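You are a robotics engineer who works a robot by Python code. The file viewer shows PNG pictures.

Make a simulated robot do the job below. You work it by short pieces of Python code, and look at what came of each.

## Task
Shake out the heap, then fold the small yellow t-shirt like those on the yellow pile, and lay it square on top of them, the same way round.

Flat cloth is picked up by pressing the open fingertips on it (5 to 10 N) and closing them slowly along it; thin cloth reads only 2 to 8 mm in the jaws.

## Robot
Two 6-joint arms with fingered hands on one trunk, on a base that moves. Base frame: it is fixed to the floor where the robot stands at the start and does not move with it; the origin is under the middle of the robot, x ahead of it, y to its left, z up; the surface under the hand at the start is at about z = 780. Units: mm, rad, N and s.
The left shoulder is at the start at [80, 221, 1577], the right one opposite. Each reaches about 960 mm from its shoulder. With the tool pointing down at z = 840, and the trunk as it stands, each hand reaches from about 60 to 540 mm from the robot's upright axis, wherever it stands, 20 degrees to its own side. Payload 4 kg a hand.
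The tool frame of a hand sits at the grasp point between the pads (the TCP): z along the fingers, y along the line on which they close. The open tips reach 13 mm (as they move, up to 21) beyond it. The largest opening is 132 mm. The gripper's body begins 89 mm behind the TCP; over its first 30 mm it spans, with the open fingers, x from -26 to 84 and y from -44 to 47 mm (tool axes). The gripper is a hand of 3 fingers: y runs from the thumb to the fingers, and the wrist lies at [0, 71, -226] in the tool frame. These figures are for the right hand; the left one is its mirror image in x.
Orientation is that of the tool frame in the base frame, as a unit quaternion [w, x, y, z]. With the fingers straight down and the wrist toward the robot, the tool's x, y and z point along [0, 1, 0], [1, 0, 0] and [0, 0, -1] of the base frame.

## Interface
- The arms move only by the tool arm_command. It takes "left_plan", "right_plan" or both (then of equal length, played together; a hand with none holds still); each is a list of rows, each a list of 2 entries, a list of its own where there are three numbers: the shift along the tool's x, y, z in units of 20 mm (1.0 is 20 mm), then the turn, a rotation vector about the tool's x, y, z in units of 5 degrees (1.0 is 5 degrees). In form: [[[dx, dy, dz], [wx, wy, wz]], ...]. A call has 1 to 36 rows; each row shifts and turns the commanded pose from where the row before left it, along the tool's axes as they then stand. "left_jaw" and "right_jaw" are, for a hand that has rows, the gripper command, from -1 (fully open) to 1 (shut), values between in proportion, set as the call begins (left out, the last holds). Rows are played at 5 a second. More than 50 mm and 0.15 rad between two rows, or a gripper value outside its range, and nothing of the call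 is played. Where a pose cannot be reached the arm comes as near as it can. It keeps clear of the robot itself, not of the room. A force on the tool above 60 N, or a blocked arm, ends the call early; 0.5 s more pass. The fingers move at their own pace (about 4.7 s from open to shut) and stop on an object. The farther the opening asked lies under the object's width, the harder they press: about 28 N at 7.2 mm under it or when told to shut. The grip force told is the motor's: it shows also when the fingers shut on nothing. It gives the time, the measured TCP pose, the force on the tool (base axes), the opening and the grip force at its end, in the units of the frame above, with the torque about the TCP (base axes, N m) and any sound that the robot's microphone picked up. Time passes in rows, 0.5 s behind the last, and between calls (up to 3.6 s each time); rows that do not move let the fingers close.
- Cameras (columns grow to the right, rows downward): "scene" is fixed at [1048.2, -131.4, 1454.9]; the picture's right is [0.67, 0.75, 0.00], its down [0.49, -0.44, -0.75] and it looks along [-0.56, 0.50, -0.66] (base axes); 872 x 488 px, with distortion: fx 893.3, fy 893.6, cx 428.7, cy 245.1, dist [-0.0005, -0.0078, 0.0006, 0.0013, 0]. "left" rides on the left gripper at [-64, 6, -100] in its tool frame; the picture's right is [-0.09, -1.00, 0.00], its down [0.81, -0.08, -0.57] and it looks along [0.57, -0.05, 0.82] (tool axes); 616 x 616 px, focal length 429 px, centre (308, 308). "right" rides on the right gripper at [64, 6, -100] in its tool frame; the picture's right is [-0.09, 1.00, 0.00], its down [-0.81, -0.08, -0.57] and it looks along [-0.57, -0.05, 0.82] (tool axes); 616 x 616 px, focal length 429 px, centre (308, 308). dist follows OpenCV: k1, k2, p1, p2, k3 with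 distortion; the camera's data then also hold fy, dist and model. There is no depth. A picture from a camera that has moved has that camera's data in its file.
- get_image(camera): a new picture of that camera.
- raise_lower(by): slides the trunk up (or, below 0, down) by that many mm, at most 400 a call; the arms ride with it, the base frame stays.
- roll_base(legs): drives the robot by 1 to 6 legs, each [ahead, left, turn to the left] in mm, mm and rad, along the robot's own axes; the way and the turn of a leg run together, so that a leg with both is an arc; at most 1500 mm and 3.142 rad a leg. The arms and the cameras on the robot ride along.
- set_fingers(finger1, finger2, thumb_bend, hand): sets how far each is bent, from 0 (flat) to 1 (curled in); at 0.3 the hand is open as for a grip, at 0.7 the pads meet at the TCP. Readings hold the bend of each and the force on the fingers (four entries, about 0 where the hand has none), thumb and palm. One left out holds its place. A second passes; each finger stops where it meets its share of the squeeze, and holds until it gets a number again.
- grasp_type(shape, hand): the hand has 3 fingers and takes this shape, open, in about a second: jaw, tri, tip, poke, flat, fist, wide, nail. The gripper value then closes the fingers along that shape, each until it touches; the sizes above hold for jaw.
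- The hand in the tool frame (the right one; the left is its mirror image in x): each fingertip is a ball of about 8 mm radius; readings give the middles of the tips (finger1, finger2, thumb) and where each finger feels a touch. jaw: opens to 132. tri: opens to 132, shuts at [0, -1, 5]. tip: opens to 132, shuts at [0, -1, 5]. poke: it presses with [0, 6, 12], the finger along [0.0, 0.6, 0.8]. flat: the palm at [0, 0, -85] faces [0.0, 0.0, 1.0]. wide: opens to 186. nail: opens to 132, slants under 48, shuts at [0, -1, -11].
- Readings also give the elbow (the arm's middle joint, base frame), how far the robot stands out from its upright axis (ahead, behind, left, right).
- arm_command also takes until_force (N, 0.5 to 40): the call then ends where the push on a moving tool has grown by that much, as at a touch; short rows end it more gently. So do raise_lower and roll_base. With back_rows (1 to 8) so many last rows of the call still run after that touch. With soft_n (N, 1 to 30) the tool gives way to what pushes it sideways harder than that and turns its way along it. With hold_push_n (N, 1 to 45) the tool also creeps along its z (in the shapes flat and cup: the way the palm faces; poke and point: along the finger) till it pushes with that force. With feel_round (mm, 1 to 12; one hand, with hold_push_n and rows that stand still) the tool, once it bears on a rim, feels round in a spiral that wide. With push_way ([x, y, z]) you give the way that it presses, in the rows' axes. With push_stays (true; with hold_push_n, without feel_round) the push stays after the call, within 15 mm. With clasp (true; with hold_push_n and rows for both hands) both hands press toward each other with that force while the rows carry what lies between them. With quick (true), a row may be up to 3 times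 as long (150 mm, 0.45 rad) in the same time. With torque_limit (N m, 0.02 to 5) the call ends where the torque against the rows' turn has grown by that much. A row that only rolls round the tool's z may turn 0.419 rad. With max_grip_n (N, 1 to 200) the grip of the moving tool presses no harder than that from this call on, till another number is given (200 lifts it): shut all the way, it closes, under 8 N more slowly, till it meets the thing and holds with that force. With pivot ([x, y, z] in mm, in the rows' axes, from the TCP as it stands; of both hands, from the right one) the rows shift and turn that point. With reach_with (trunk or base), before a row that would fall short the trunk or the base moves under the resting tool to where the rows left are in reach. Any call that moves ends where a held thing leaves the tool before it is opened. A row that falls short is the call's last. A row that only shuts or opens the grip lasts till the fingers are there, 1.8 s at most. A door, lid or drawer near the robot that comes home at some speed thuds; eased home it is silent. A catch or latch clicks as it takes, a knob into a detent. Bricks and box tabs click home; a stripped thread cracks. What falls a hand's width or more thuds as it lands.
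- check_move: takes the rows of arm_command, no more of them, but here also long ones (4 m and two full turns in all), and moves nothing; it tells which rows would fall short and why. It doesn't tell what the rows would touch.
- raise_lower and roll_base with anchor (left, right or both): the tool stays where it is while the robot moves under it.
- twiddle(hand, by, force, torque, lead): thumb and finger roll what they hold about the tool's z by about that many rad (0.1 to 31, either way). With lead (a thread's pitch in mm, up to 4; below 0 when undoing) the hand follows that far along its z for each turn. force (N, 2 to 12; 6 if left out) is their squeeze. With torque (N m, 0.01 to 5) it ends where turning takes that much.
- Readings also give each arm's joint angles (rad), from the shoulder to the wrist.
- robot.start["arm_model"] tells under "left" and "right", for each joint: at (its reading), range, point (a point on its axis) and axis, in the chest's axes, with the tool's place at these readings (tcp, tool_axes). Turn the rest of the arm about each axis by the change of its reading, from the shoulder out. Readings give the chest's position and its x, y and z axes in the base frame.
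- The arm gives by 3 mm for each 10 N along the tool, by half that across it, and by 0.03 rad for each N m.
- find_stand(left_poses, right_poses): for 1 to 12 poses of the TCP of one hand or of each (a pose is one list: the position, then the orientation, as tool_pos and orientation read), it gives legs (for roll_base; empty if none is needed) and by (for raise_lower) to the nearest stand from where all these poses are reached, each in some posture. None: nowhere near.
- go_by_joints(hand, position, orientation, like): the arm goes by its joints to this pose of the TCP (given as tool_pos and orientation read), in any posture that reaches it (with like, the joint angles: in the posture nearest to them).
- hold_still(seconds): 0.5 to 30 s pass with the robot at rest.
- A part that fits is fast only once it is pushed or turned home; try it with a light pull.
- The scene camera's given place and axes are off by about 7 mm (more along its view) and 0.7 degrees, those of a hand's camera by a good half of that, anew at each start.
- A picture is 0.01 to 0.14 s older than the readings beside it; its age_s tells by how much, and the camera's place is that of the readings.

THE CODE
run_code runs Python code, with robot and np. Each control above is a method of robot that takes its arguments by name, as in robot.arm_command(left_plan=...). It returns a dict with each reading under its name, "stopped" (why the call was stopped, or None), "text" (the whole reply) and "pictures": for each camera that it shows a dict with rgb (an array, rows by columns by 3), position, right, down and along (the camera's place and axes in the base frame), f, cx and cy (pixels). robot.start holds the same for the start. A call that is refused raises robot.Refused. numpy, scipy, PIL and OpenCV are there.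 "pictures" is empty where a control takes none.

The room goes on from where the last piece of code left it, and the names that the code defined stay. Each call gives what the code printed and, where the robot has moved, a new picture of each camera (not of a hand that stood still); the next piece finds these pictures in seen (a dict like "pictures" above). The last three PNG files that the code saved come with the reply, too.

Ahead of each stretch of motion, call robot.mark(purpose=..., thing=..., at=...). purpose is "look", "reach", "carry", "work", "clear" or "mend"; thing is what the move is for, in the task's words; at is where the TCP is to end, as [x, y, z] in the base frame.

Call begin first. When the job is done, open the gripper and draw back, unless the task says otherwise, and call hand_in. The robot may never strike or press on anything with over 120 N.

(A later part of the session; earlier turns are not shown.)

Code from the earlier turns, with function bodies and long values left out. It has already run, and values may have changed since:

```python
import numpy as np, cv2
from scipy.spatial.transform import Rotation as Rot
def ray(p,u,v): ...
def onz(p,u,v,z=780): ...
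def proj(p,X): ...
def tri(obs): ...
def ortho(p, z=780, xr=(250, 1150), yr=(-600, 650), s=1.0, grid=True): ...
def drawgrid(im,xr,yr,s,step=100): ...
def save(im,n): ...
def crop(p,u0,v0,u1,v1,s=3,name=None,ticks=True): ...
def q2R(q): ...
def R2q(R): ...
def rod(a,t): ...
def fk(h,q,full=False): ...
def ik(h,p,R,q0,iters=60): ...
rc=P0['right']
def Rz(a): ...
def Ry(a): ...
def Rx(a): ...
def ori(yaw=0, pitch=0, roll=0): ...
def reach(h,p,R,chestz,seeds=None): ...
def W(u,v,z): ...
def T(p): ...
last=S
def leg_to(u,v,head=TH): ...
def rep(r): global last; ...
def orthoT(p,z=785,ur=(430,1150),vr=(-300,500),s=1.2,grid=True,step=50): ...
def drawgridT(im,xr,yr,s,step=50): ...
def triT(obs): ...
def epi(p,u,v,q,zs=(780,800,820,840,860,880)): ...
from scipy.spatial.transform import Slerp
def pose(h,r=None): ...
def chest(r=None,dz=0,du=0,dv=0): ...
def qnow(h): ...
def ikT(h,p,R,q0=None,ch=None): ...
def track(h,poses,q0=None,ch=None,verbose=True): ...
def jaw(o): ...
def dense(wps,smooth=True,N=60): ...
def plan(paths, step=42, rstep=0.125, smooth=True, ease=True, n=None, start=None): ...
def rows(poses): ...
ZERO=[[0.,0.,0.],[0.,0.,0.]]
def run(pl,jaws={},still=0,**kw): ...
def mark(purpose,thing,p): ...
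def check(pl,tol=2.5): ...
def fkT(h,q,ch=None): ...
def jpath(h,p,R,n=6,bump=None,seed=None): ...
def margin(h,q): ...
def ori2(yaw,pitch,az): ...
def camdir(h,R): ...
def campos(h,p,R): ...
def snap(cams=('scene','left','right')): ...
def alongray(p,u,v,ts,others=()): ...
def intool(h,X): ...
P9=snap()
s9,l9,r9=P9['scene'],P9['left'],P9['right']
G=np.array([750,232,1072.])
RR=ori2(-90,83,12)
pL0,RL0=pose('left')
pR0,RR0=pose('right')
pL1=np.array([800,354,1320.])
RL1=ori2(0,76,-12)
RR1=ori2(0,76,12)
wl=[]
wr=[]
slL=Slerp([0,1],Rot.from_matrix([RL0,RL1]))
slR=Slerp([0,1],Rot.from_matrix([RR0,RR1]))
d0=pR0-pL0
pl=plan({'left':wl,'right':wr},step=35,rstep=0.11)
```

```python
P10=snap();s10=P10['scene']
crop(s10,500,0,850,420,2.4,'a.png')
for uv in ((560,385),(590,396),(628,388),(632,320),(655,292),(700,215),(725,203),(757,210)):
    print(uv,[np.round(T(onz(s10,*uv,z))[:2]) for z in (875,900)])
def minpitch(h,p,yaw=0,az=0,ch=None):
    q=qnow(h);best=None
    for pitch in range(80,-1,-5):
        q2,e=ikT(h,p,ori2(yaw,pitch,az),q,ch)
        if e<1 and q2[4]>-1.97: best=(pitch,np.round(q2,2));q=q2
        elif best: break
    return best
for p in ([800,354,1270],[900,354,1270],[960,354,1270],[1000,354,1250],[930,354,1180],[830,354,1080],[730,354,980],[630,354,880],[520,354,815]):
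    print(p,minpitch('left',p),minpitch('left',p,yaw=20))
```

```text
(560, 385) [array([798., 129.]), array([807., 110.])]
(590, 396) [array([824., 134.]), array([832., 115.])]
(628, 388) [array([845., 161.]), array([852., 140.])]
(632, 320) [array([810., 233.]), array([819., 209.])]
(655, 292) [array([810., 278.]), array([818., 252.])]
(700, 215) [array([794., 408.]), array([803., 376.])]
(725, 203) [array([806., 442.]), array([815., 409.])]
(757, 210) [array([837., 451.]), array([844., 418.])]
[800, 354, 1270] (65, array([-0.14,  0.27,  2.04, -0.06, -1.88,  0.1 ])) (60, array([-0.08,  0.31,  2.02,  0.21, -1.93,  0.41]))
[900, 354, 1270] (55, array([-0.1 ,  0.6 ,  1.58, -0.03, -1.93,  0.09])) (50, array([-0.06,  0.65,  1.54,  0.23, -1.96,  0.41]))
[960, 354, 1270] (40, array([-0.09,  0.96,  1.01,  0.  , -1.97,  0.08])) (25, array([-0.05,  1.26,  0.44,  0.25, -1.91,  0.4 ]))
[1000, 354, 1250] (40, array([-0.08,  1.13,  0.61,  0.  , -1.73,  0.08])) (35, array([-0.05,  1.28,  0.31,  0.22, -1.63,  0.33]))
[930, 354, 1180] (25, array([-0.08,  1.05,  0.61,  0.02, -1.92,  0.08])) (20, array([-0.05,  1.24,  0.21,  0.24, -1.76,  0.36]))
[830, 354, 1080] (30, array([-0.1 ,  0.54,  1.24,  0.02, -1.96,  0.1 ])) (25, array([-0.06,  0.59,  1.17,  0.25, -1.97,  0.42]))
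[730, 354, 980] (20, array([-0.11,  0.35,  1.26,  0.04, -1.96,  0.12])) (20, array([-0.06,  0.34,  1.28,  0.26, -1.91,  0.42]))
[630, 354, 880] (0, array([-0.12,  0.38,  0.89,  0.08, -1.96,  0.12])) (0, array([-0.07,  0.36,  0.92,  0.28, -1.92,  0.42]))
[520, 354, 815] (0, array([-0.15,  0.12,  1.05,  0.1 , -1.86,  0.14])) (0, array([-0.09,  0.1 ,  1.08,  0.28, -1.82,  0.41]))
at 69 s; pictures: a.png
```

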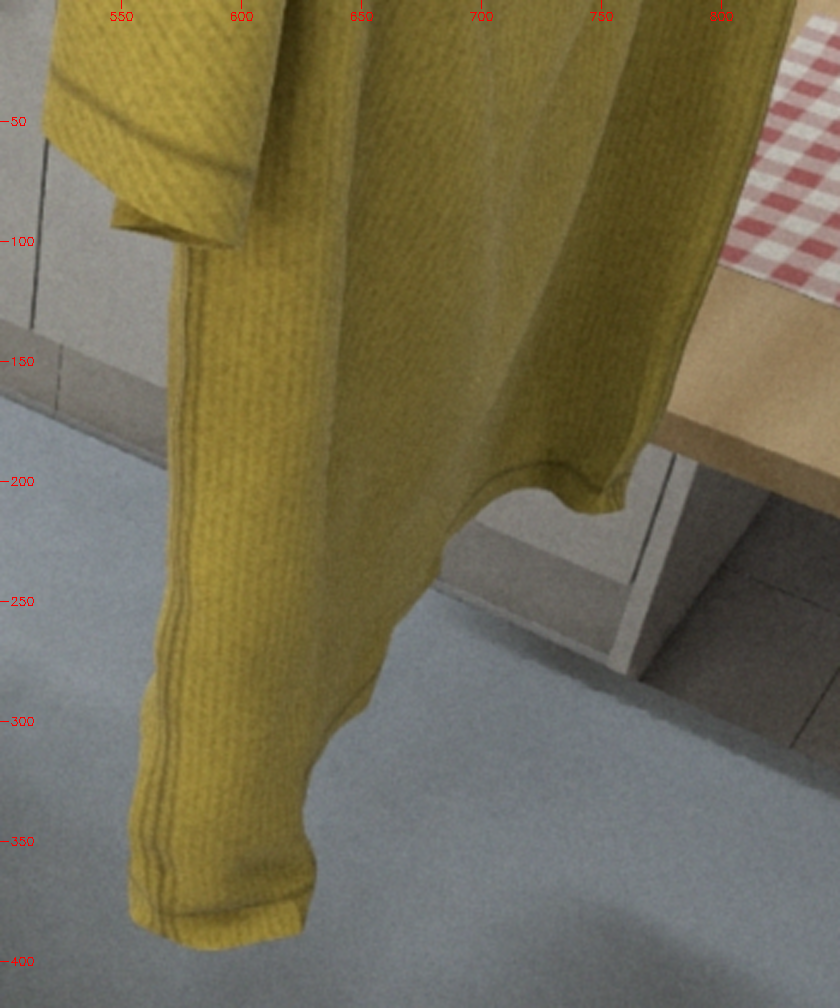

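```python
pL0,RL0=pose('left');pR0,RR0=pose('right')
seq=[(0,0),(10,25),(45,-70),(45,-70),(25,25),(25,25),(70,-70),(70,-70),(55,20),(55,20),(85,-45)]
pl={'left':[(pL0+np.array([a,2*(i>0),b]),RL0) for i,(a,b) in enumerate(seq)],'right':[(pR0+np.array([a,-3*(i>0),b]),RR0) for i,(a,b) in enumerate(seq)]}
st={h:pl[h][-1] for h in pl}
tl=(np.array([985,357,1250.]),ori2(0,46,-8));tr=(np.array([985,95,1250.]),ori2(10,46,12))
pl2=plan({'left':[tl],'right':[tr]},start=st,step=22,rstep=0.09)
for h in pl: track(h,pl[h]+pl2[h][1:])
tx=robot.check_move(left_plan=rows(pl['left'])+rows(pl2['left']),right_plan=rows(pl['right'])+rows(pl2['right']))['text'];print(tx)
if 'fall short' not in tx:
    mark('work','heap',pl['right'][-1][0])
    run(pl,quick=True)
    mark('carry','small yellow t-shirt',tr[0])
    run(plan({'left':[tl],'right':[tr]},step=22,rstep=0.09),still=5)
```

```text
left maxerr 0.2 bad [] qend [-0.06  0.94  0.96  0.01 -1.79 -0.08] min [-0.06  0.24  0.96  0.01 -1.81 -0.16] max [-0.03  0.94  2.14  0.11 -1.49 -0.08] maxstep 0.31
right maxerr 0.2 bad [] qend [-0.17  0.96  0.91 -0.11 -1.75 -0.19] min [-0.23  0.26  0.91 -0.11 -1.81 -0.19] max [-0.17  0.96  2.11  0.01 -1.48  0.02] maxstep 0.31
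every row is in reach
left fingertips at the last pose, as now bent (base frame): [[915.0, 516.0, 1251.0], [914.0, 540.0, 1252.0], [904.0, 528.0, 1244.0]]
right fingertips at the last pose, as now bent (base frame): [[952.0, 286.0, 1248.0], [962.0, 264.0, 1249.0], [949.0, 270.0, 1243.0]]
t 72.7 stopped None
left uvz [ 886.4  354.7 1274.9] F [-0.1, 1.0, -2.1] open 0.0 grip 28.2 q [-0.03  0.36  1.81  0.11 -1.54 -0.15]
right uvz [ 886.5   95.  1276.1] F [-0.2, -0.7, 1.3] open 0.0 grip 28.2 q [-0.18  0.37  1.79  0.01 -1.53 -0.03]
base uv [134. 187.] head 0.26 chest z 1576.6
left off [ 1.  -0.9 -0.3] 0.2 deg
right off [ 1.  -0.2  0.6] 0.6 deg
t 76.2 stopped None
left uvz [ 984.2  356.9 1250. ] F [0.0, 0.7, -1.7] open 0.0 grip 28.6 q [-0.06  0.9   1.03  0.01 -1.82 -0.08]
right uvz [ 984.    95.1 1249.8] F [0.2, -0.1, 0.4] open 0.0 grip 28.2 q [-0.18  0.93  0.98 -0.11 -1.79 -0.19]
base uv [134. 187.] head 0.26 chest z 1576.6
left off [-0.8 -0.1  0. ] 0.4 deg
right off [-1.   0.1 -0.2] 0.4 deg
at 76 s; pictures: scene, right, left
```

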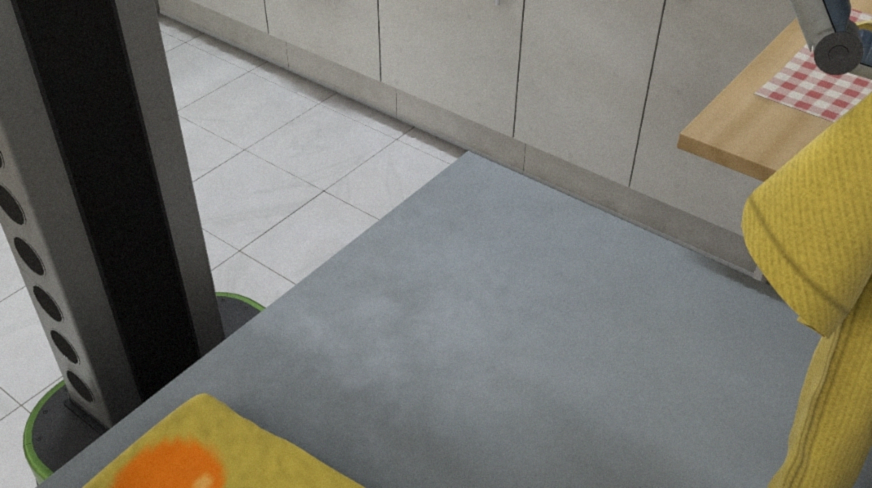

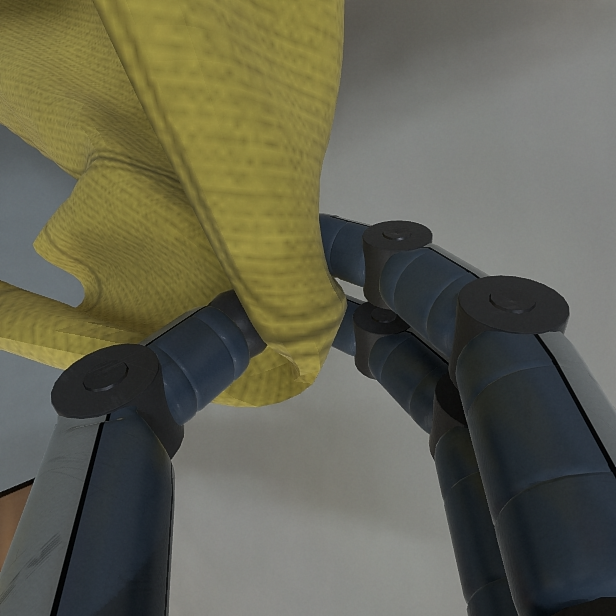

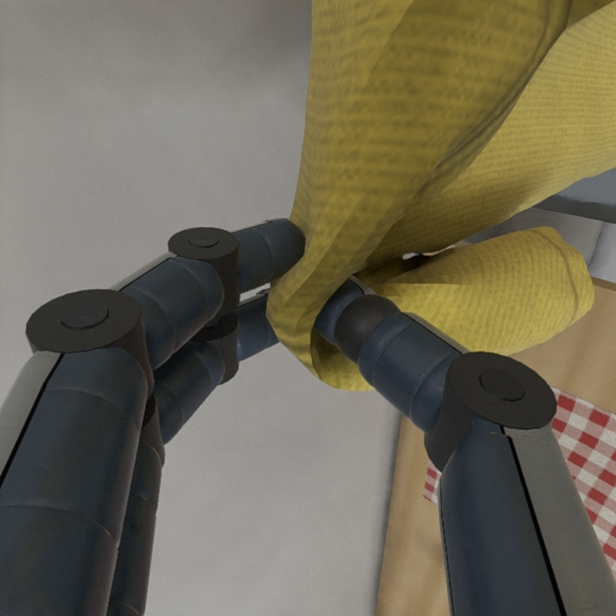

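```python
def pair(u,z,pitch,yaw,az=5,vc=226,half=131): return (np.array([u,vc+half,z]),ori2(-yaw,pitch,-az)),(np.array([u,vc-half,z]),ori2(yaw,pitch,az))
ws=[pair(968,1210,42,8,8),pair(905,1160,40,10,7),pair(800,1065,36,14,5),pair(690,960,26,20,5)]
pl=plan({'left':[w[0] for w in ws],'right':[w[1] for w in ws]},step=30)
if check(pl):
    mark('carry','small yellow t-shirt',ws[-1][1][0])
    run(pl)
```

```text
left maxerr 0.2 bad [] qend [-0.17  0.16  1.47 -0.21 -1.85 -0.25] min [-0.17  0.16  0.95 -0.21 -1.9  -0.25] max [-0.06  0.92  1.48  0.01 -1.79 -0.08] maxstep 0.11
right maxerr 0.2 bad [] qend [-0.33  0.21  1.4  -0.17 -1.86 -0.08] min [-0.33  0.21  0.89 -0.17 -1.89 -0.18] max [-0.17  0.95  1.42 -0.09 -1.76 -0.06] maxstep 0.11
15 rows; every row is in reach
left fingertips at the last pose, as now bent (base frame): [[620.0, 462.0, 958.0], [626.0, 485.0, 962.0], [611.0, 477.0, 956.0]]
right fingertips at the last pose, as now bent (base frame): [[661.0, 230.0, 954.0], [672.0, 209.0, 956.0], [659.0, 214.0, 953.0]]
t 81.4 stopped None
left uvz [688.6 357.1 961.7] F [0.0, 0.1, -0.4] open 0.0 grip 27.9 q [-0.17  0.15  1.48 -0.21 -1.86 -0.26]
right uvz [690.7  94.5 959.7] F [0.5, -0.5, 0.5] open 0.0 grip 28.0 q [-0.33  0.2   1.41 -0.18 -1.86 -0.09]
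base uv [134. 187.] head 0.26 chest z 1576.6
left off [-1.4  0.1  1.7] 0.3 deg
right off [ 0.7 -0.5 -0.3] 0.3 deg
at 81 s; pictures: scene, right, left
```

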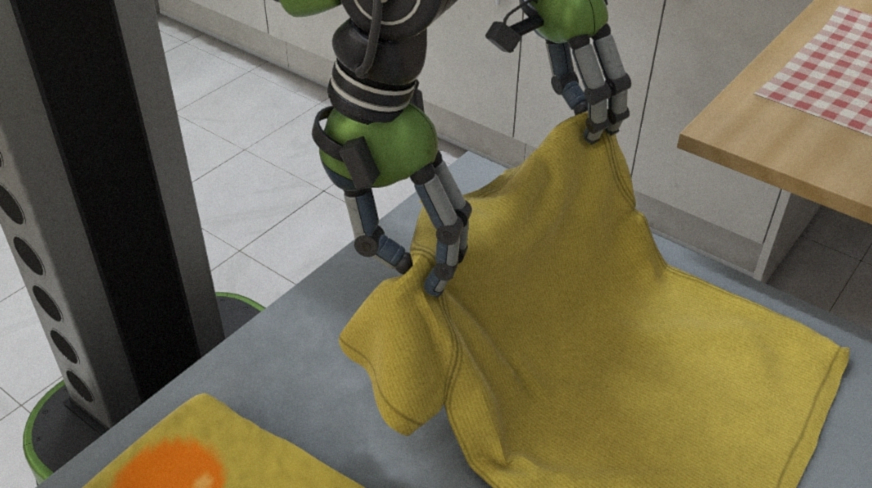

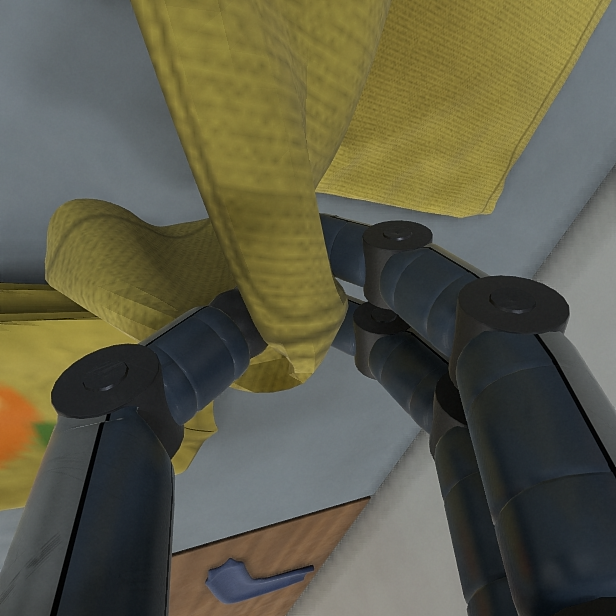

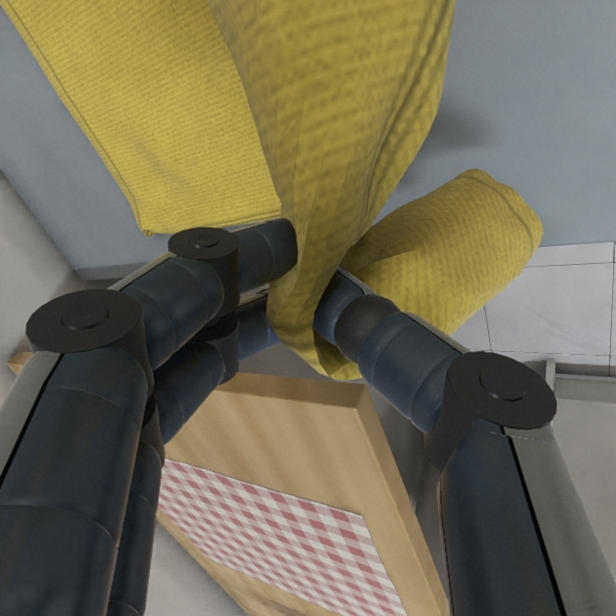

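```python
P11=snap();s11,l11,r11=P11['scene'],P11['left'],P11['right']
crop(s11,300,200,560,488,3.2,'a.png')
print('hem L',triT([(s11,849,349),(l11,146,235)]))
print('hem R',np.round(T(onz(r11,492,212,785))))
for uv in ((340,340),(408,433)):
    print(uv);alongray(s11,*uv,range(690,860,25),(r11,))
for uv in ((541,240),(475,170)):
    print(uv);alongray(l11,*uv,range(170,290,20),(s11,))
for o in ((-35,10,-5),(-45,10,0),(-45,5,0),(-40,0,0)):
    for p in ([640,357,910],[580,357,860],[520,357,812]):
        q,e=ikT('left',p,ori2(*o));q2,e2=ikT('right',[p[0],95,p[2]],ori2(-o[0],o[1],-o[2]));print(o,p,np.round(q,2),round(e),np.round(q2,2),round(e2))
```

```text
hem L (array([970.3, 402.5, 795.2]), array([1.4, 1.4]))
hem R [997.  74. 785.]
(340, 340)
  [669.   7. 949.] [(167, 467)]
  [657.  19. 931.] [(129, 412)]
  [645.  30. 912.] [(90, 356)]
  [632.  42. 894.] [(51, 301)]
  [620.  54. 876.] [(12, 245)]
  [608.  66. 857.] [(-27, 188)]
  [596.  78. 839.] [(-67, 132)]
(408, 433)
  [742.  -2. 902.] [(283, 377)]
  [732.   9. 882.] [(260, 338)]
  [723.  21. 862.] [(238, 299)]
  [713.  32. 842.] [(216, 262)]
  [704.  44. 822.] [(194, 224)]
  [694.  55. 802.] [(173, 188)]
  [684.  67. 782.] [(152, 152)]
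(541, 240)
  [636. 384. 896.] [(557, 153)]
  [638. 393. 879.] [(561, 163)]
  [639. 403. 861.] [(565, 172)]
  [640. 413. 844.] [(569, 181)]
  [642. 423. 827.] [(573, 189)]
  [643. 432. 809.] [(577, 197)]
(475, 170)
  [656. 358. 887.] [(560, 178)]
  [660. 365. 869.] [(564, 190)]
  [664. 372. 850.] [(569, 202)]
  [667. 379. 832.] [(573, 213)]
  [671. 385. 814.] [(577, 224)]
  [674. 392. 795.] [(581, 235)]
(-35, 10, -5) [640, 357, 910] [-0.21  0.21  1.25 -0.34 -1.91 -0.49] 0 [-0.37  0.27  1.16 -0.27 -1.93 -0.33] 0
(-35, 10, -5) [580, 357, 860] [-0.24  0.08  1.26 -0.32 -1.81 -0.42] 0 [-0.42  0.15  1.18 -0.23 -1.84 -0.25] 0
(-35, 10, -5) [520, 357, 812] [-0.29 -0.03  1.23 -0.29 -1.69 -0.34] 0 [-0.48  0.05  1.14 -0.19 -1.73 -0.15] 0
(-45, 10, 0) [640, 357, 910] [-0.23  0.2   1.25 -0.4  -1.89 -0.55] 0 [-0.38  0.27  1.16 -0.33 -1.92 -0.39] 0
(-45, 10, 0) [580, 357, 860] [-0.27  0.08  1.26 -0.37 -1.79 -0.48] 0 [-0.44  0.15  1.17 -0.29 -1.83 -0.3 ] 0
(-45, 10, 0) [520, 357, 812] [-0.31 -0.03  1.23 -0.34 -1.68 -0.38] 0 [-0.51  0.06  1.14 -0.25 -1.73 -0.2 ] 0
(-45, 5, 0) [640, 357, 910] [-0.22  0.27  1.16 -0.39 -1.94 -0.59] 0 [-0.37  0.33  1.06 -0.31 -1.96 -0.43] 0
(-45, 5, 0) [580, 357, 860] [-0.25  0.13  1.18 -0.37 -1.85 -0.52] 0 [-0.42  0.21  1.09 -0.27 -1.88 -0.35] 0
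(-45, 5, 0) [520, 357, 812] [-0.3   0.03  1.16 -0.33 -1.74 -0.43] 0 [-0.48  0.11  1.06 -0.23 -1.77 -0.25] 0
(-40, 0, 0) [640, 357, 910] [-0.2   0.34  1.04 -0.34 -1.99 -0.54] 0 [-0.34  0.41  0.93 -0.25 -2.   -0.38] 0
(-40, 0, 0) [580, 357, 860] [-0.23  0.21  1.08 -0.31 -1.91 -0.48] 0 [-0.39  0.28  0.97 -0.21 -1.92 -0.31] 0
(-40, 0, 0) [520, 357, 812] [-0.27  0.1   1.06 -0.28 -1.81 -0.41] 0 [-0.45  0.18  0.96 -0.16 -1.82 -0.23] 0
at 82 s; pictures: a.png
```

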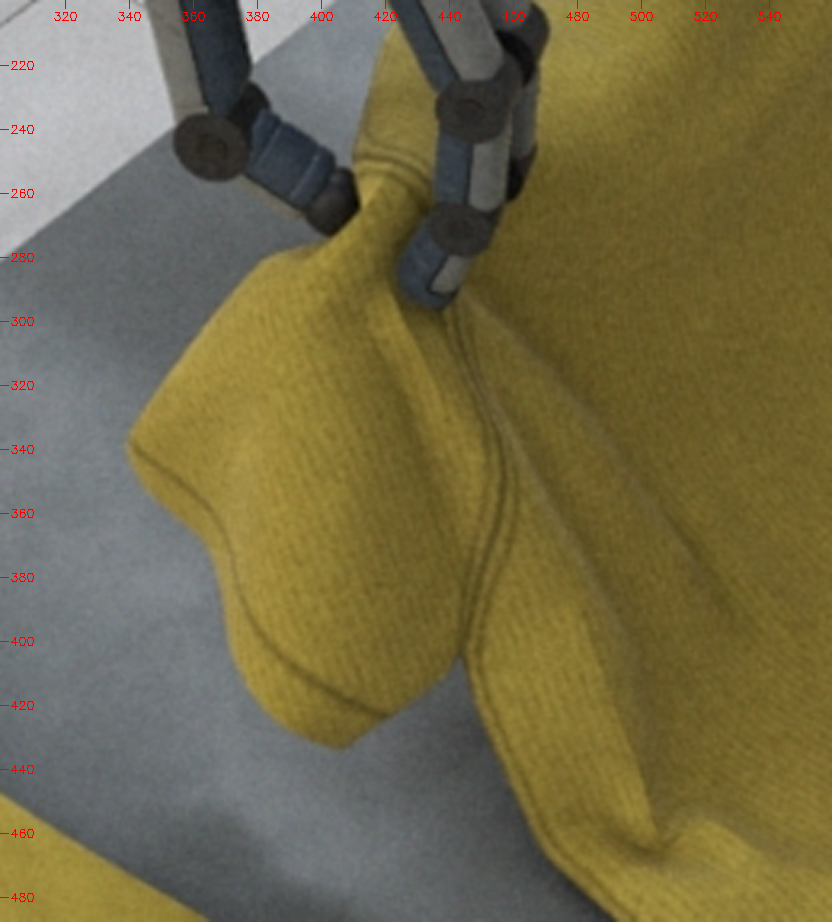

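```python
ws=[pair(640,912,12,38,4),pair(582,858,5,42,2),pair(526,818,5,32,0)]
pl=plan({'left':[w[0] for w in ws],'right':[w[1] for w in ws]},step=22,rstep=0.1)
if check(pl):
    mark('carry','small yellow t-shirt',ws[-1][1][0])
    run(pl)
```

```text
left maxerr 0.2 bad [] qend [-0.25  0.05  1.15 -0.22 -1.8  -0.28] min [-0.25  0.05  1.15 -0.36 -1.88 -0.51] max [-0.17  0.18  1.46 -0.21 -1.8  -0.26] maxstep 0.07
right maxerr 0.2 bad [] qend [-0.44  0.13  1.06 -0.11 -1.81 -0.09] min [-0.44  0.13  1.06 -0.29 -1.91 -0.34] max [-0.33  0.24  1.39 -0.11 -1.81 -0.09] maxstep 0.07
12 rows; every row is in reach
left fingertips at the last pose, as now bent (base frame): [[456.0, 432.0, 812.0], [466.0, 454.0, 813.0], [449.0, 448.0, 814.0]]
right fingertips at the last pose, as now bent (base frame): [[496.0, 201.0, 811.0], [510.0, 181.0, 812.0], [496.0, 184.0, 813.0]]
t 84.7 stopped None
left uvz [525.4 356.9 818.5] F [0.9, -0.4, 0.6] open 0.0 grip 27.7 q [-0.26  0.04  1.18 -0.22 -1.8  -0.27]
right uvz [526.1  95.2 817.9] F [0.6, -0.1, 0.2] open 0.0 grip 28.2 q [-0.44  0.11  1.09 -0.11 -1.81 -0.1 ]
base uv [134. 187.] head 0.26 chest z 1576.6
left off [-0.6 -0.1  0.5] 0.3 deg
right off [ 0.1  0.2 -0.1] 0.4 deg
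at 85 s; pictures: scene, right, left
```

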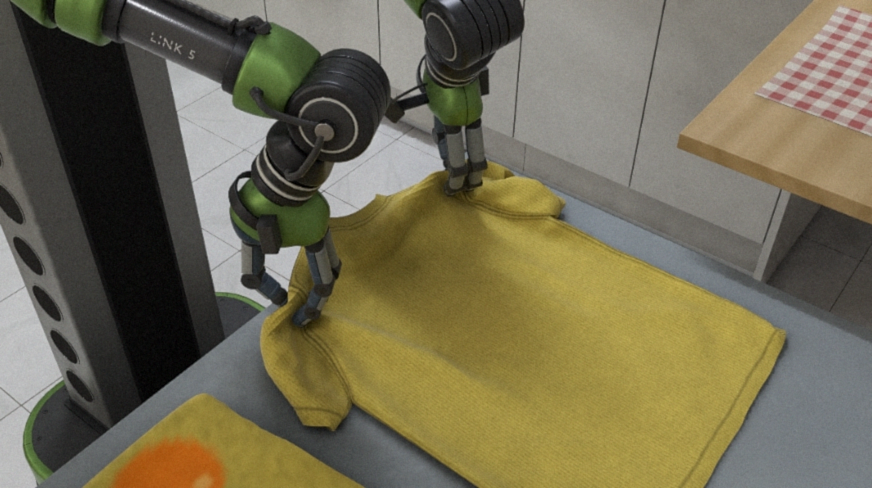

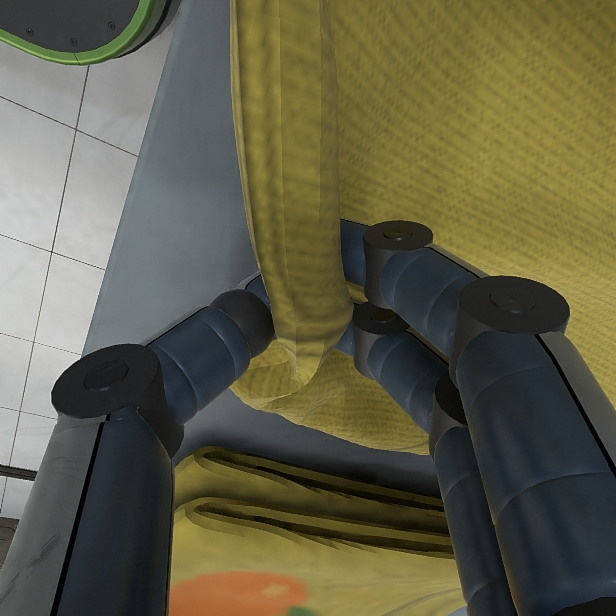

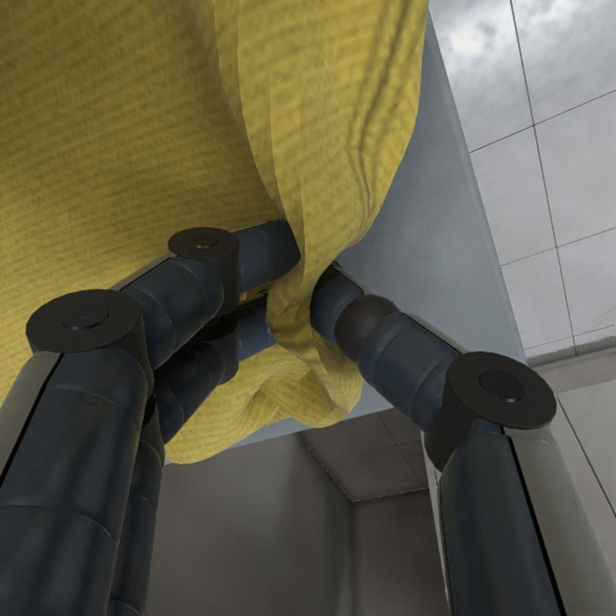

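```python
a=pair(520,822,24,18,0);b=pair(512,832,26,14,0);c=pair(505,880,22,8,0)
pl1=plan({'left':[a[0],b[0]],'right':[a[1],b[1]]},n=6)
st={h:pl1[h][-1] for h in pl1}
eL=(np.array([620,405,965.]),ori2(75,12,0));eR=(np.array([620,60,965.]),ori2(-75,12,0))
pl2=plan({'left':[c[0],(np.array([560,385,945.]),ori2(30,20,0)),eL],'right':[c[1],(np.array([560,72,945.]),ori2(-30,20,0)),eR]},start=st,rstep=0.135)
pl={h:pl1[h]+pl2[h][1:] for h in pl1}
if check(pl):
    mark('clear','small yellow t-shirt',eL[0])
    run(pl,{'left':50,'right':50})
```

```text
left maxerr 0.1 bad [] qend [ 0.17  0.01  1.64  0.67 -1.74  1.15] min [-0.26 -0.24  1.15 -0.22 -1.89 -0.27] max [ 0.17  0.05  1.76  0.67 -1.53  1.15] maxstep 0.13
right maxerr 0.2 bad [] qend [-0.06 -0.01  1.65  0.67 -1.59  1.33] min [-0.5  -0.18  1.07 -0.11 -1.81 -0.1 ] max [-0.06  0.12  1.74  0.67 -1.55  1.33] maxstep 0.12
19 rows; every row is in reach
left fingertips at the last pose, as now bent (base frame): [[551.0, 517.0, 961.0], [528.0, 520.0, 957.0], [538.0, 506.0, 960.0]]
right fingertips at the last pose, as now bent (base frame): [[612.0, 173.0, 962.0], [590.0, 166.0, 957.0], [597.0, 178.0, 961.0]]
t 89.1 stopped None
left uvz [620.3 404.7 964.5] F [-0.2, -0.5, -0.2] open 50.2 grip 0.1 q [ 0.16 -0.    1.65  0.67 -1.74  1.15]
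right uvz [620.1  60.6 965.8] F [-0.1, -0.3, 0.4] open 49.5 grip 0.0 q [-0.06 -0.02  1.68  0.67 -1.59  1.34]
base uv [134. 187.] head 0.26 chest z 1576.6
left off [ 0.3 -0.3 -0.5] 0.3 deg
right off [0.1 0.6 0.8] 0.1 deg
at 89 s; pictures: scene, right, left
```

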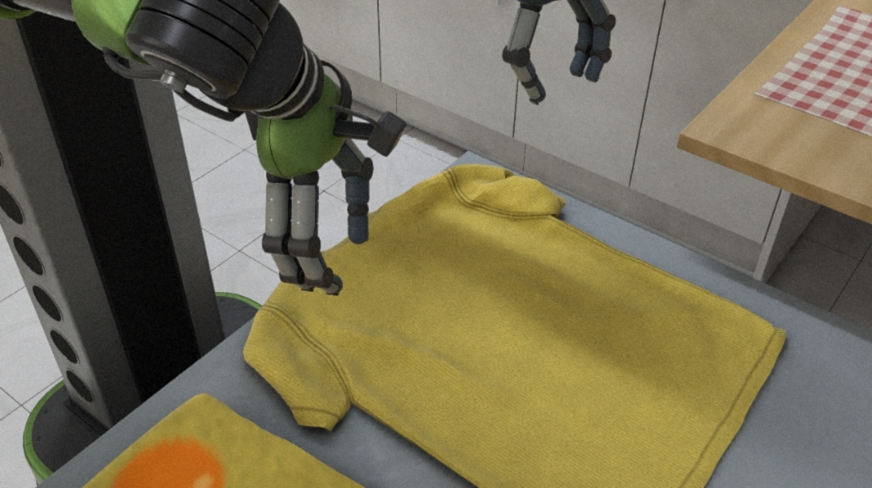

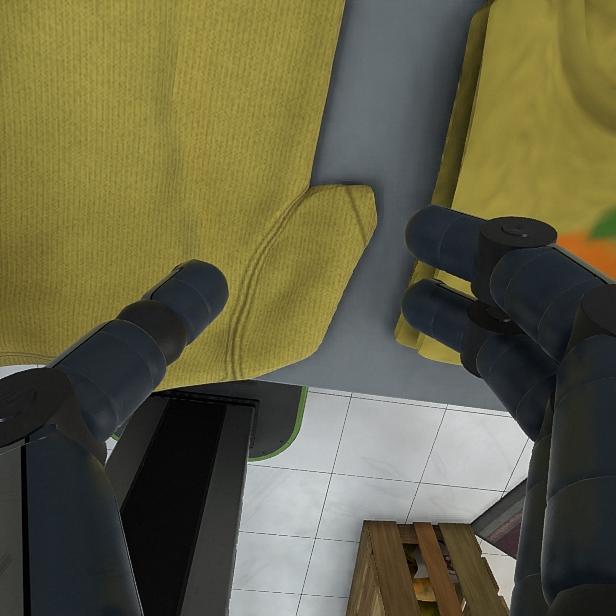

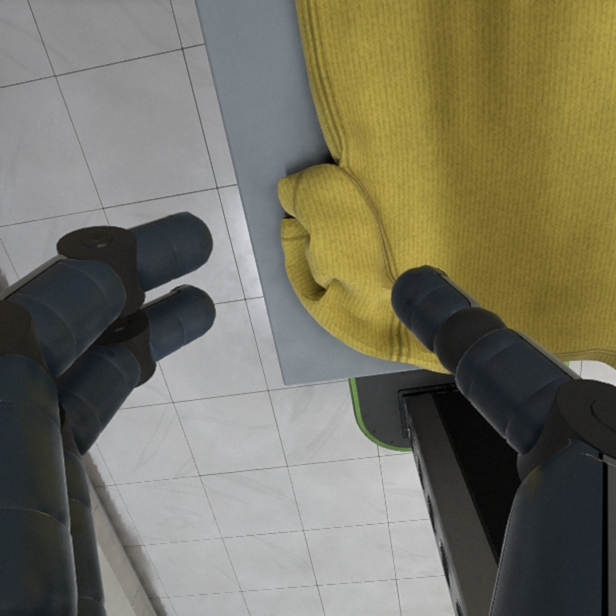

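```python
P12=snap();s12,l12,r12=P12['scene'],P12['left'],P12['right']
save(orthoT(s12,z=793,ur=(430,1030),vr=(-80,500),s=1.6),'a.png')
ia=orthoT(l12,z=793,ur=(430,800),vr=(230,500),s=2.2);ib=orthoT(r12,z=793,ur=(430,800),vr=(-70,230),s=2.2)
save(np.hstack([ia,ib]),'b.png')
save(np.hstack([crop(l12,260,130,440,390,3.3),crop(r12,220,150,400,410,3.3)]),'c.png')
print('armpit R',triT([(s12,352,402),(r12,310,186)]),'armpit L',triT([(s12,551,216),(l12,340,164)]))
print('cuff R',triT([(s12,333,430),(r12,372,186)]),'cuff L',triT([(s12,565,203),(l12,279,182)]))
print('shoulder R',triT([(s12,266,305),(r12,234,378)]),'shoulder L',triT([(s12,445,169),(l12,402,362)]))
print('table corner',triT([(s12,467,152),(l12,285,384)]))
```

```text
armpit R (array([627.6,  54.7, 795.1]), array([0.2, 0.2])) armpit L (array([637.3, 387.7, 806.9]), array([1.3, 1.3]))
cuff R (array([635.8,  17.4, 799. ]), array([1.6, 1.6])) cuff L (array([632.6, 426.6, 799.1]), array([0.9, 0.9]))
shoulder R (array([484.5,  87.5, 806.9]), array([1.9, 1.9])) shoulder L (array([505. , 364.5, 824.3]), array([3.3, 3.3]))
table corner (array([473.7, 453.9, 784.8]), array([3.5, 3.5]))
at 89 s; pictures: a.png, b.png, c.png
```

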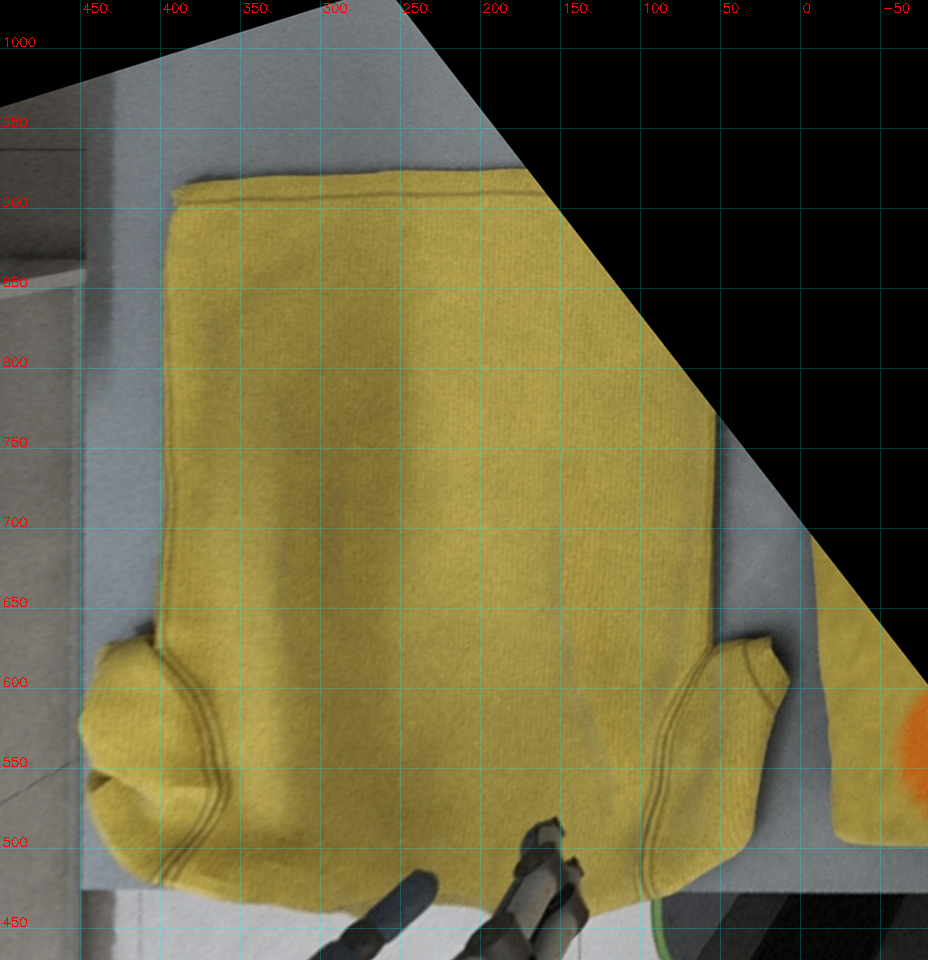

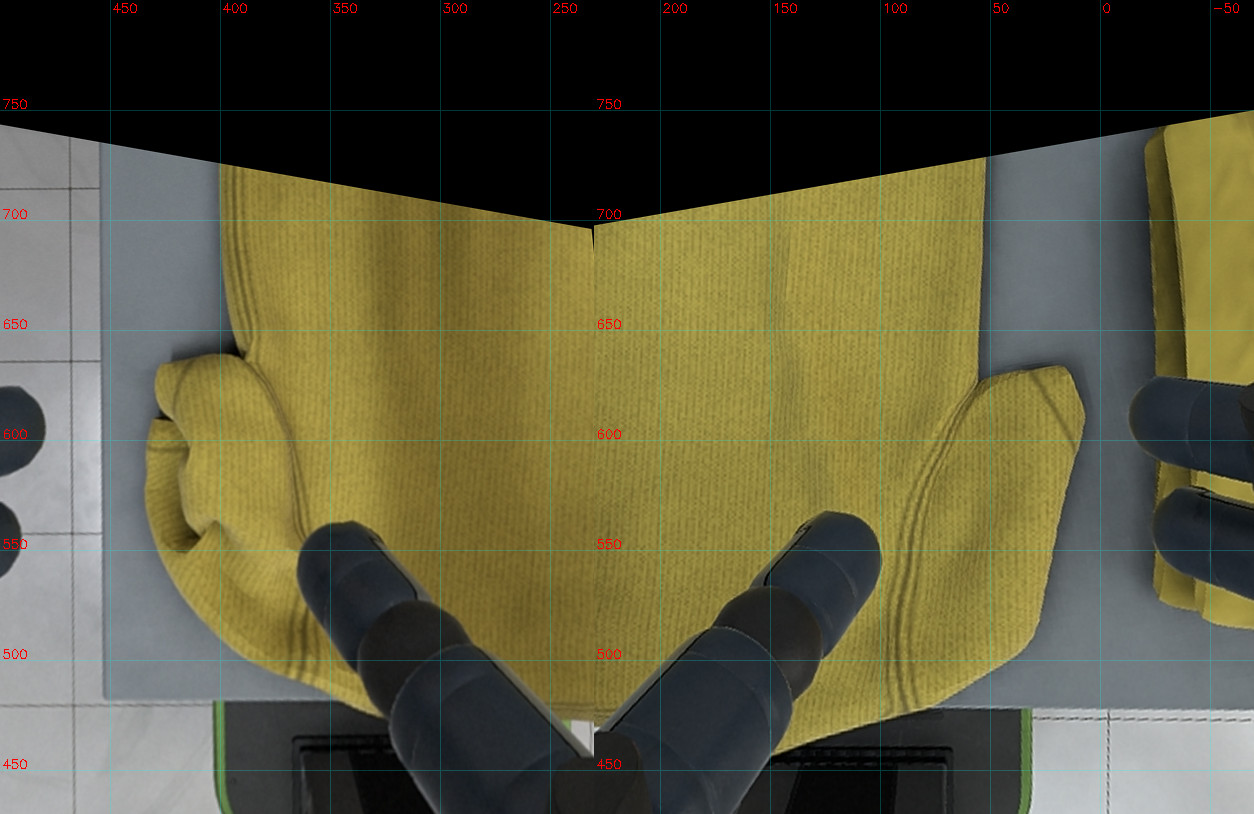

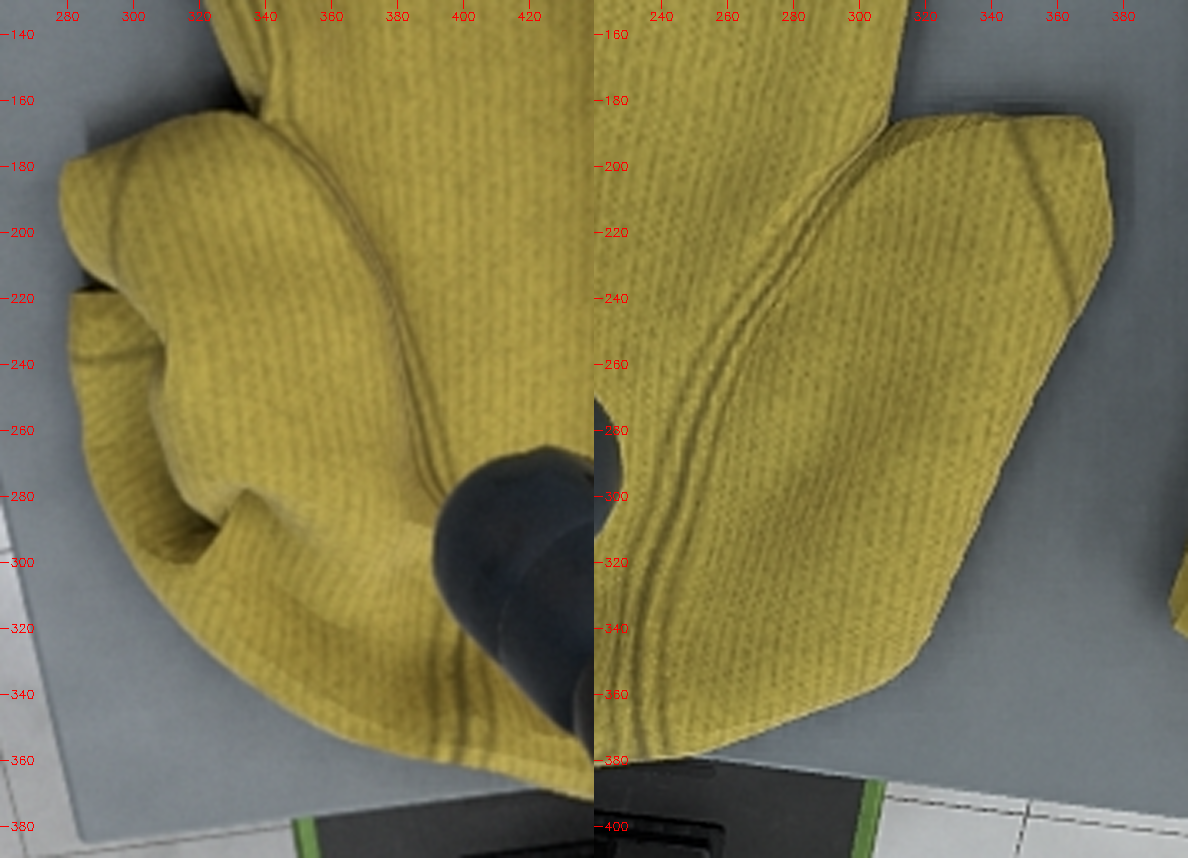

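```python
for uv in ((365,522),(475,525),(350,612),(525,480),(472,520)):
    print(uv,[np.round(T(onz(r12,*uv,z))[:2]) for z in (0,150,300)])
print('mat',[np.round(T(onz(rc,*uv,0))[:2]) for uv in ((210,380),(203,446),(90,362))])
def chest_at(u,v,z):
    c,A=chest();x,y,_=last['robot x, y, heading'];b=T([x,y,0])
    return np.array([c[0]+u-b[0],c[1]+v-b[1],z]),A
def armpts(h,q,ch):
    c,A=ch;p,R,pts,axs=fk(h,q,True);P=[c+A@pts[i] for i in (1,2,4,5)]+[c+A@p]
    return np.array(P)
def segd(a,b,c,d):
    t=np.linspace(0,1,15)[:,None];X=a+(b-a)*t;Y=c+(d-c)*t
    return np.linalg.norm(X[:,None]-Y[None],axis=2).min()
def armgap(qL,qR,ch):
    A=armpts('left',qL,ch);B=armpts('right',qR,ch)
    return min(segd(A[i],A[i+1],B[j],B[j+1]) for i in range(4) for j in range(4))
sL=np.array([0,0.5,1.0,0.7,-1.6,1.5]);sR=sL.copy()
for bu,bv,cz in ((160,330,1380),(160,330,1330),(175,330,1350),(175,300,1350),(175,330,1300)):
    ch=chest_at(bu,bv,cz);print(bu,bv,cz)
    for (pl_,pr_) in (([885,385,792],[595,420,792]),([885,316,860],[595,316,900]),([885,245,805],[590,185,810])):
        qL,eL_=ikT('left',pl_,ori2(90,5,0),sL,ch);qR,eR_=ikT('right',pr_,ori2(-90,3,0),sR,ch)
        print('  ',np.round(qL,2),round(eL_),np.round(qR,2),round(eR_),'gap',round(armgap(qL,qR,ch)))
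```

```text
(365, 522) [array([-560., -374.]), array([-389., -312.]), array([-219., -249.])]
(475, 525) [array([-527., -769.]), array([-362., -652.]), array([-196., -534.])]
(350, 612) [array([-1048.,  -421.]), array([-809., -352.]), array([-571., -283.])]
(525, 480) [array([-302., -874.]), array([-168., -742.]), array([ -34., -610.])]
(472, 520) [array([-505., -751.]), array([-342., -636.]), array([-180., -521.])]
mat [array([  -31., -1017.]), array([ -209., -1361.]), array([-403., -823.])]
160 330 1380
   [-0.16  0.86  0.4   0.74 -1.16  1.42] 11 [-0.6   0.1   1.6   0.56 -1.27  2.11] 0 gap 182
   [-0.26  0.9   0.51  0.7  -1.21  1.61] 0 [-0.37  0.02  2.01  0.63 -1.67  2.11] 0 gap 183
   [-0.37  0.84  0.49  0.71 -1.02  1.62] 29 [-0.01 -0.11  1.88  0.7  -1.68  1.68] 0 gap 270
160 330 1330
   [-0.16  0.83  0.59  0.71 -1.29  1.53] 0 [-0.6   0.11  1.73  0.54 -1.39  2.19] 0 gap 156
   [-0.26  0.84  0.76  0.67 -1.37  1.74] 0 [-0.37  0.08  2.1   0.64 -1.79  2.2 ] 0 gap 167
   [-0.36  1.13  0.03  0.77 -0.95  1.51] 14 [-0.01 -0.09  2.01  0.72 -1.79  1.77] 0 gap 284
175 330 1350
   [-0.16  0.77  0.65  0.71 -1.28  1.53] 0 [-0.63  0.07  1.72  0.54 -1.34  2.18] 0 gap 158
   [-0.27  0.78  0.82  0.66 -1.36  1.74] 0 [-0.39  0.02  2.11  0.63 -1.74  2.18] 0 gap 169
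   [-0.37  1.1   0.03  0.79 -0.93  1.49] 10 [-0.01 -0.14  2.    0.71 -1.75  1.73] 0 gap 288
175 300 1350
   [-0.11  0.74  0.69  0.71 -1.33  1.51] 0 [-0.68  0.12  1.66  0.51 -1.3   2.22] 0 gap 146
   [-0.22  0.75  0.88  0.67 -1.41  1.72] 0 [-0.46  0.05  2.07  0.6  -1.7   2.23] 0 gap 157
   [-0.33  1.01  0.21  0.76 -1.03  1.52] 0 [-0.1  -0.14  2.    0.69 -1.69  1.8 ] 0 gap 277
175 330 1300
   [-0.16  0.72  0.87  0.68 -1.43  1.65] 0 [-0.63  0.1   1.84  0.52 -1.46  2.25] 0 gap 128
   [-0.27  0.78  0.97  0.65 -1.48  1.83] 0 [-0.39  0.09  2.19  0.65 -1.86  2.27] 0 gap 163
   [-0.37  0.91  0.56  0.67 -1.2   1.74] 0 [-0.01 -0.11  2.12  0.73 -1.86  1.84] 0 gap 264
at 89 s; pictures: none, as the robot has not moved
```

```python
for z in (100,150,200,250,300,350):
    a=onz(rc,20,212,z);b=T(onz(r12,305,395,z));c=T(onz(l12,352,390,z));f=onz(rc,100,50,z);bk=T(onz(r12,258,459,z))
    print(z,'start right',round(a[1]-1.7),'r12 right',round(b[1]-187),'l12 left',round(c[1]-187),'front',round(f[0]-2),'back',round(bk[0]-134))
```

```text
100 start right -291 r12 right -254 l12 left 234 front 176 back -370
150 start right -274 r12 right -246 l12 left 232 front 197 back -324
200 start right -256 r12 right -239 l12 left 231 front 218 back -278
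250 start right -239 r12 right -232 l12 left 230 front 240 back -232
300 start right -221 r12 right -225 l12 left 228 front 261 back -186
350 start right -204 r12 right -218 l12 left 227 front 282 back -140
at 89 s; pictures: none, as the robot has not moved
```

```python
ch=chest_at(175,320,1576.6);DZ=226
pLp=np.array([868,389,885.]);RLp=ori2(90,8,0);pRp=np.array([597,428,885.]);RRp=ori2(-90,2,0)
for h,p,R in (('left',pLp,RLp),('right',pRp,RRp)):
    print(h,ikT(h,p+[0,0,DZ],R,None,ch))
mark('reach','small yellow t-shirt',pRp)
rep(robot.roll_base(legs=[leg_to(175,320)]))
wl=[(np.array([760,490,1040.]),ori2(84,16,0)),(pLp+[0,0,DZ],RLp)]
wr=[(np.array([640,300,1040.]),ori2(-84,12,0)),(pRp+[0,0,DZ],RRp)]
pl=plan({'left':wl,'right':wr});ok=check(pl)
oL=track('left',pl['left'],verbose=False);oR=track('right',pl['right'],verbose=False)
print([round(armgap(a[0],b[0],chest())) for a,b in zip(oL,oR)])
```

```text
left (array([-0.1427863 ,  0.61542166,  1.18417077,  0.67160567, -1.55399289,
        1.73515447]), np.float64(0.07578551999805169))
right (array([-0.65168517,  0.16899697,  1.87539804,  0.51707301, -1.55433806,
        2.33657704]), np.float64(0.009066736171963397))
t 91.3 stopped None
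left uvz [662.6 536.5 965. ] F [0.3, -0.3, -0.7] open 50.2 grip 0.0 q [ 0.16 -0.    1.65  0.67 -1.74  1.15]
right uvz [661.3 192.5 965.5] F [0.4, -0.3, 0.3] open 49.5 grip 0.1 q [-0.06 -0.02  1.68  0.67 -1.59  1.34]
base uv [176.4 323.6] head -0.09 chest z 1576.6
left maxerr 0.0 bad [] qend [-0.14  0.61  1.19  0.67 -1.56  1.74] min [-0.14  0.01  1.19  0.67 -1.74  1.15] max [ 0.16  0.61  1.64  0.7  -1.56  1.74] maxstep 0.11
right maxerr 0.0 bad [] qend [-0.66  0.17  1.87  0.52 -1.55  2.34] min [-0.66 -0.03  1.66  0.52 -1.59  1.34] max [-0.06  0.17  1.89  0.67 -1.49  2.34] maxstep 0.14
9 rows; right hand would fall short: row 9 (row 9: the arm would meet the other arm; short by 4.0 mm and 0.0 rad; another posture of the arm reaches the last pose; with reach_with the robot looks for a place from which the rows are in reach)
left fingertips at the last pose, as now bent (base frame): [[790.0, 575.0, 1107.0], [767.0, 571.0, 1104.0], [790.0, 507.0, 1107.0]]
right fingertips at the last pose, as now bent (base frame): [[528.0, 500.0, 1104.0], [505.0, 495.0, 1105.0], [504.0, 563.0, 1106.0]]
[344, 326, 289, 254, 226, 209, 197, 154, 113, 94]
at 91 s; pictures: scene, right, left
```

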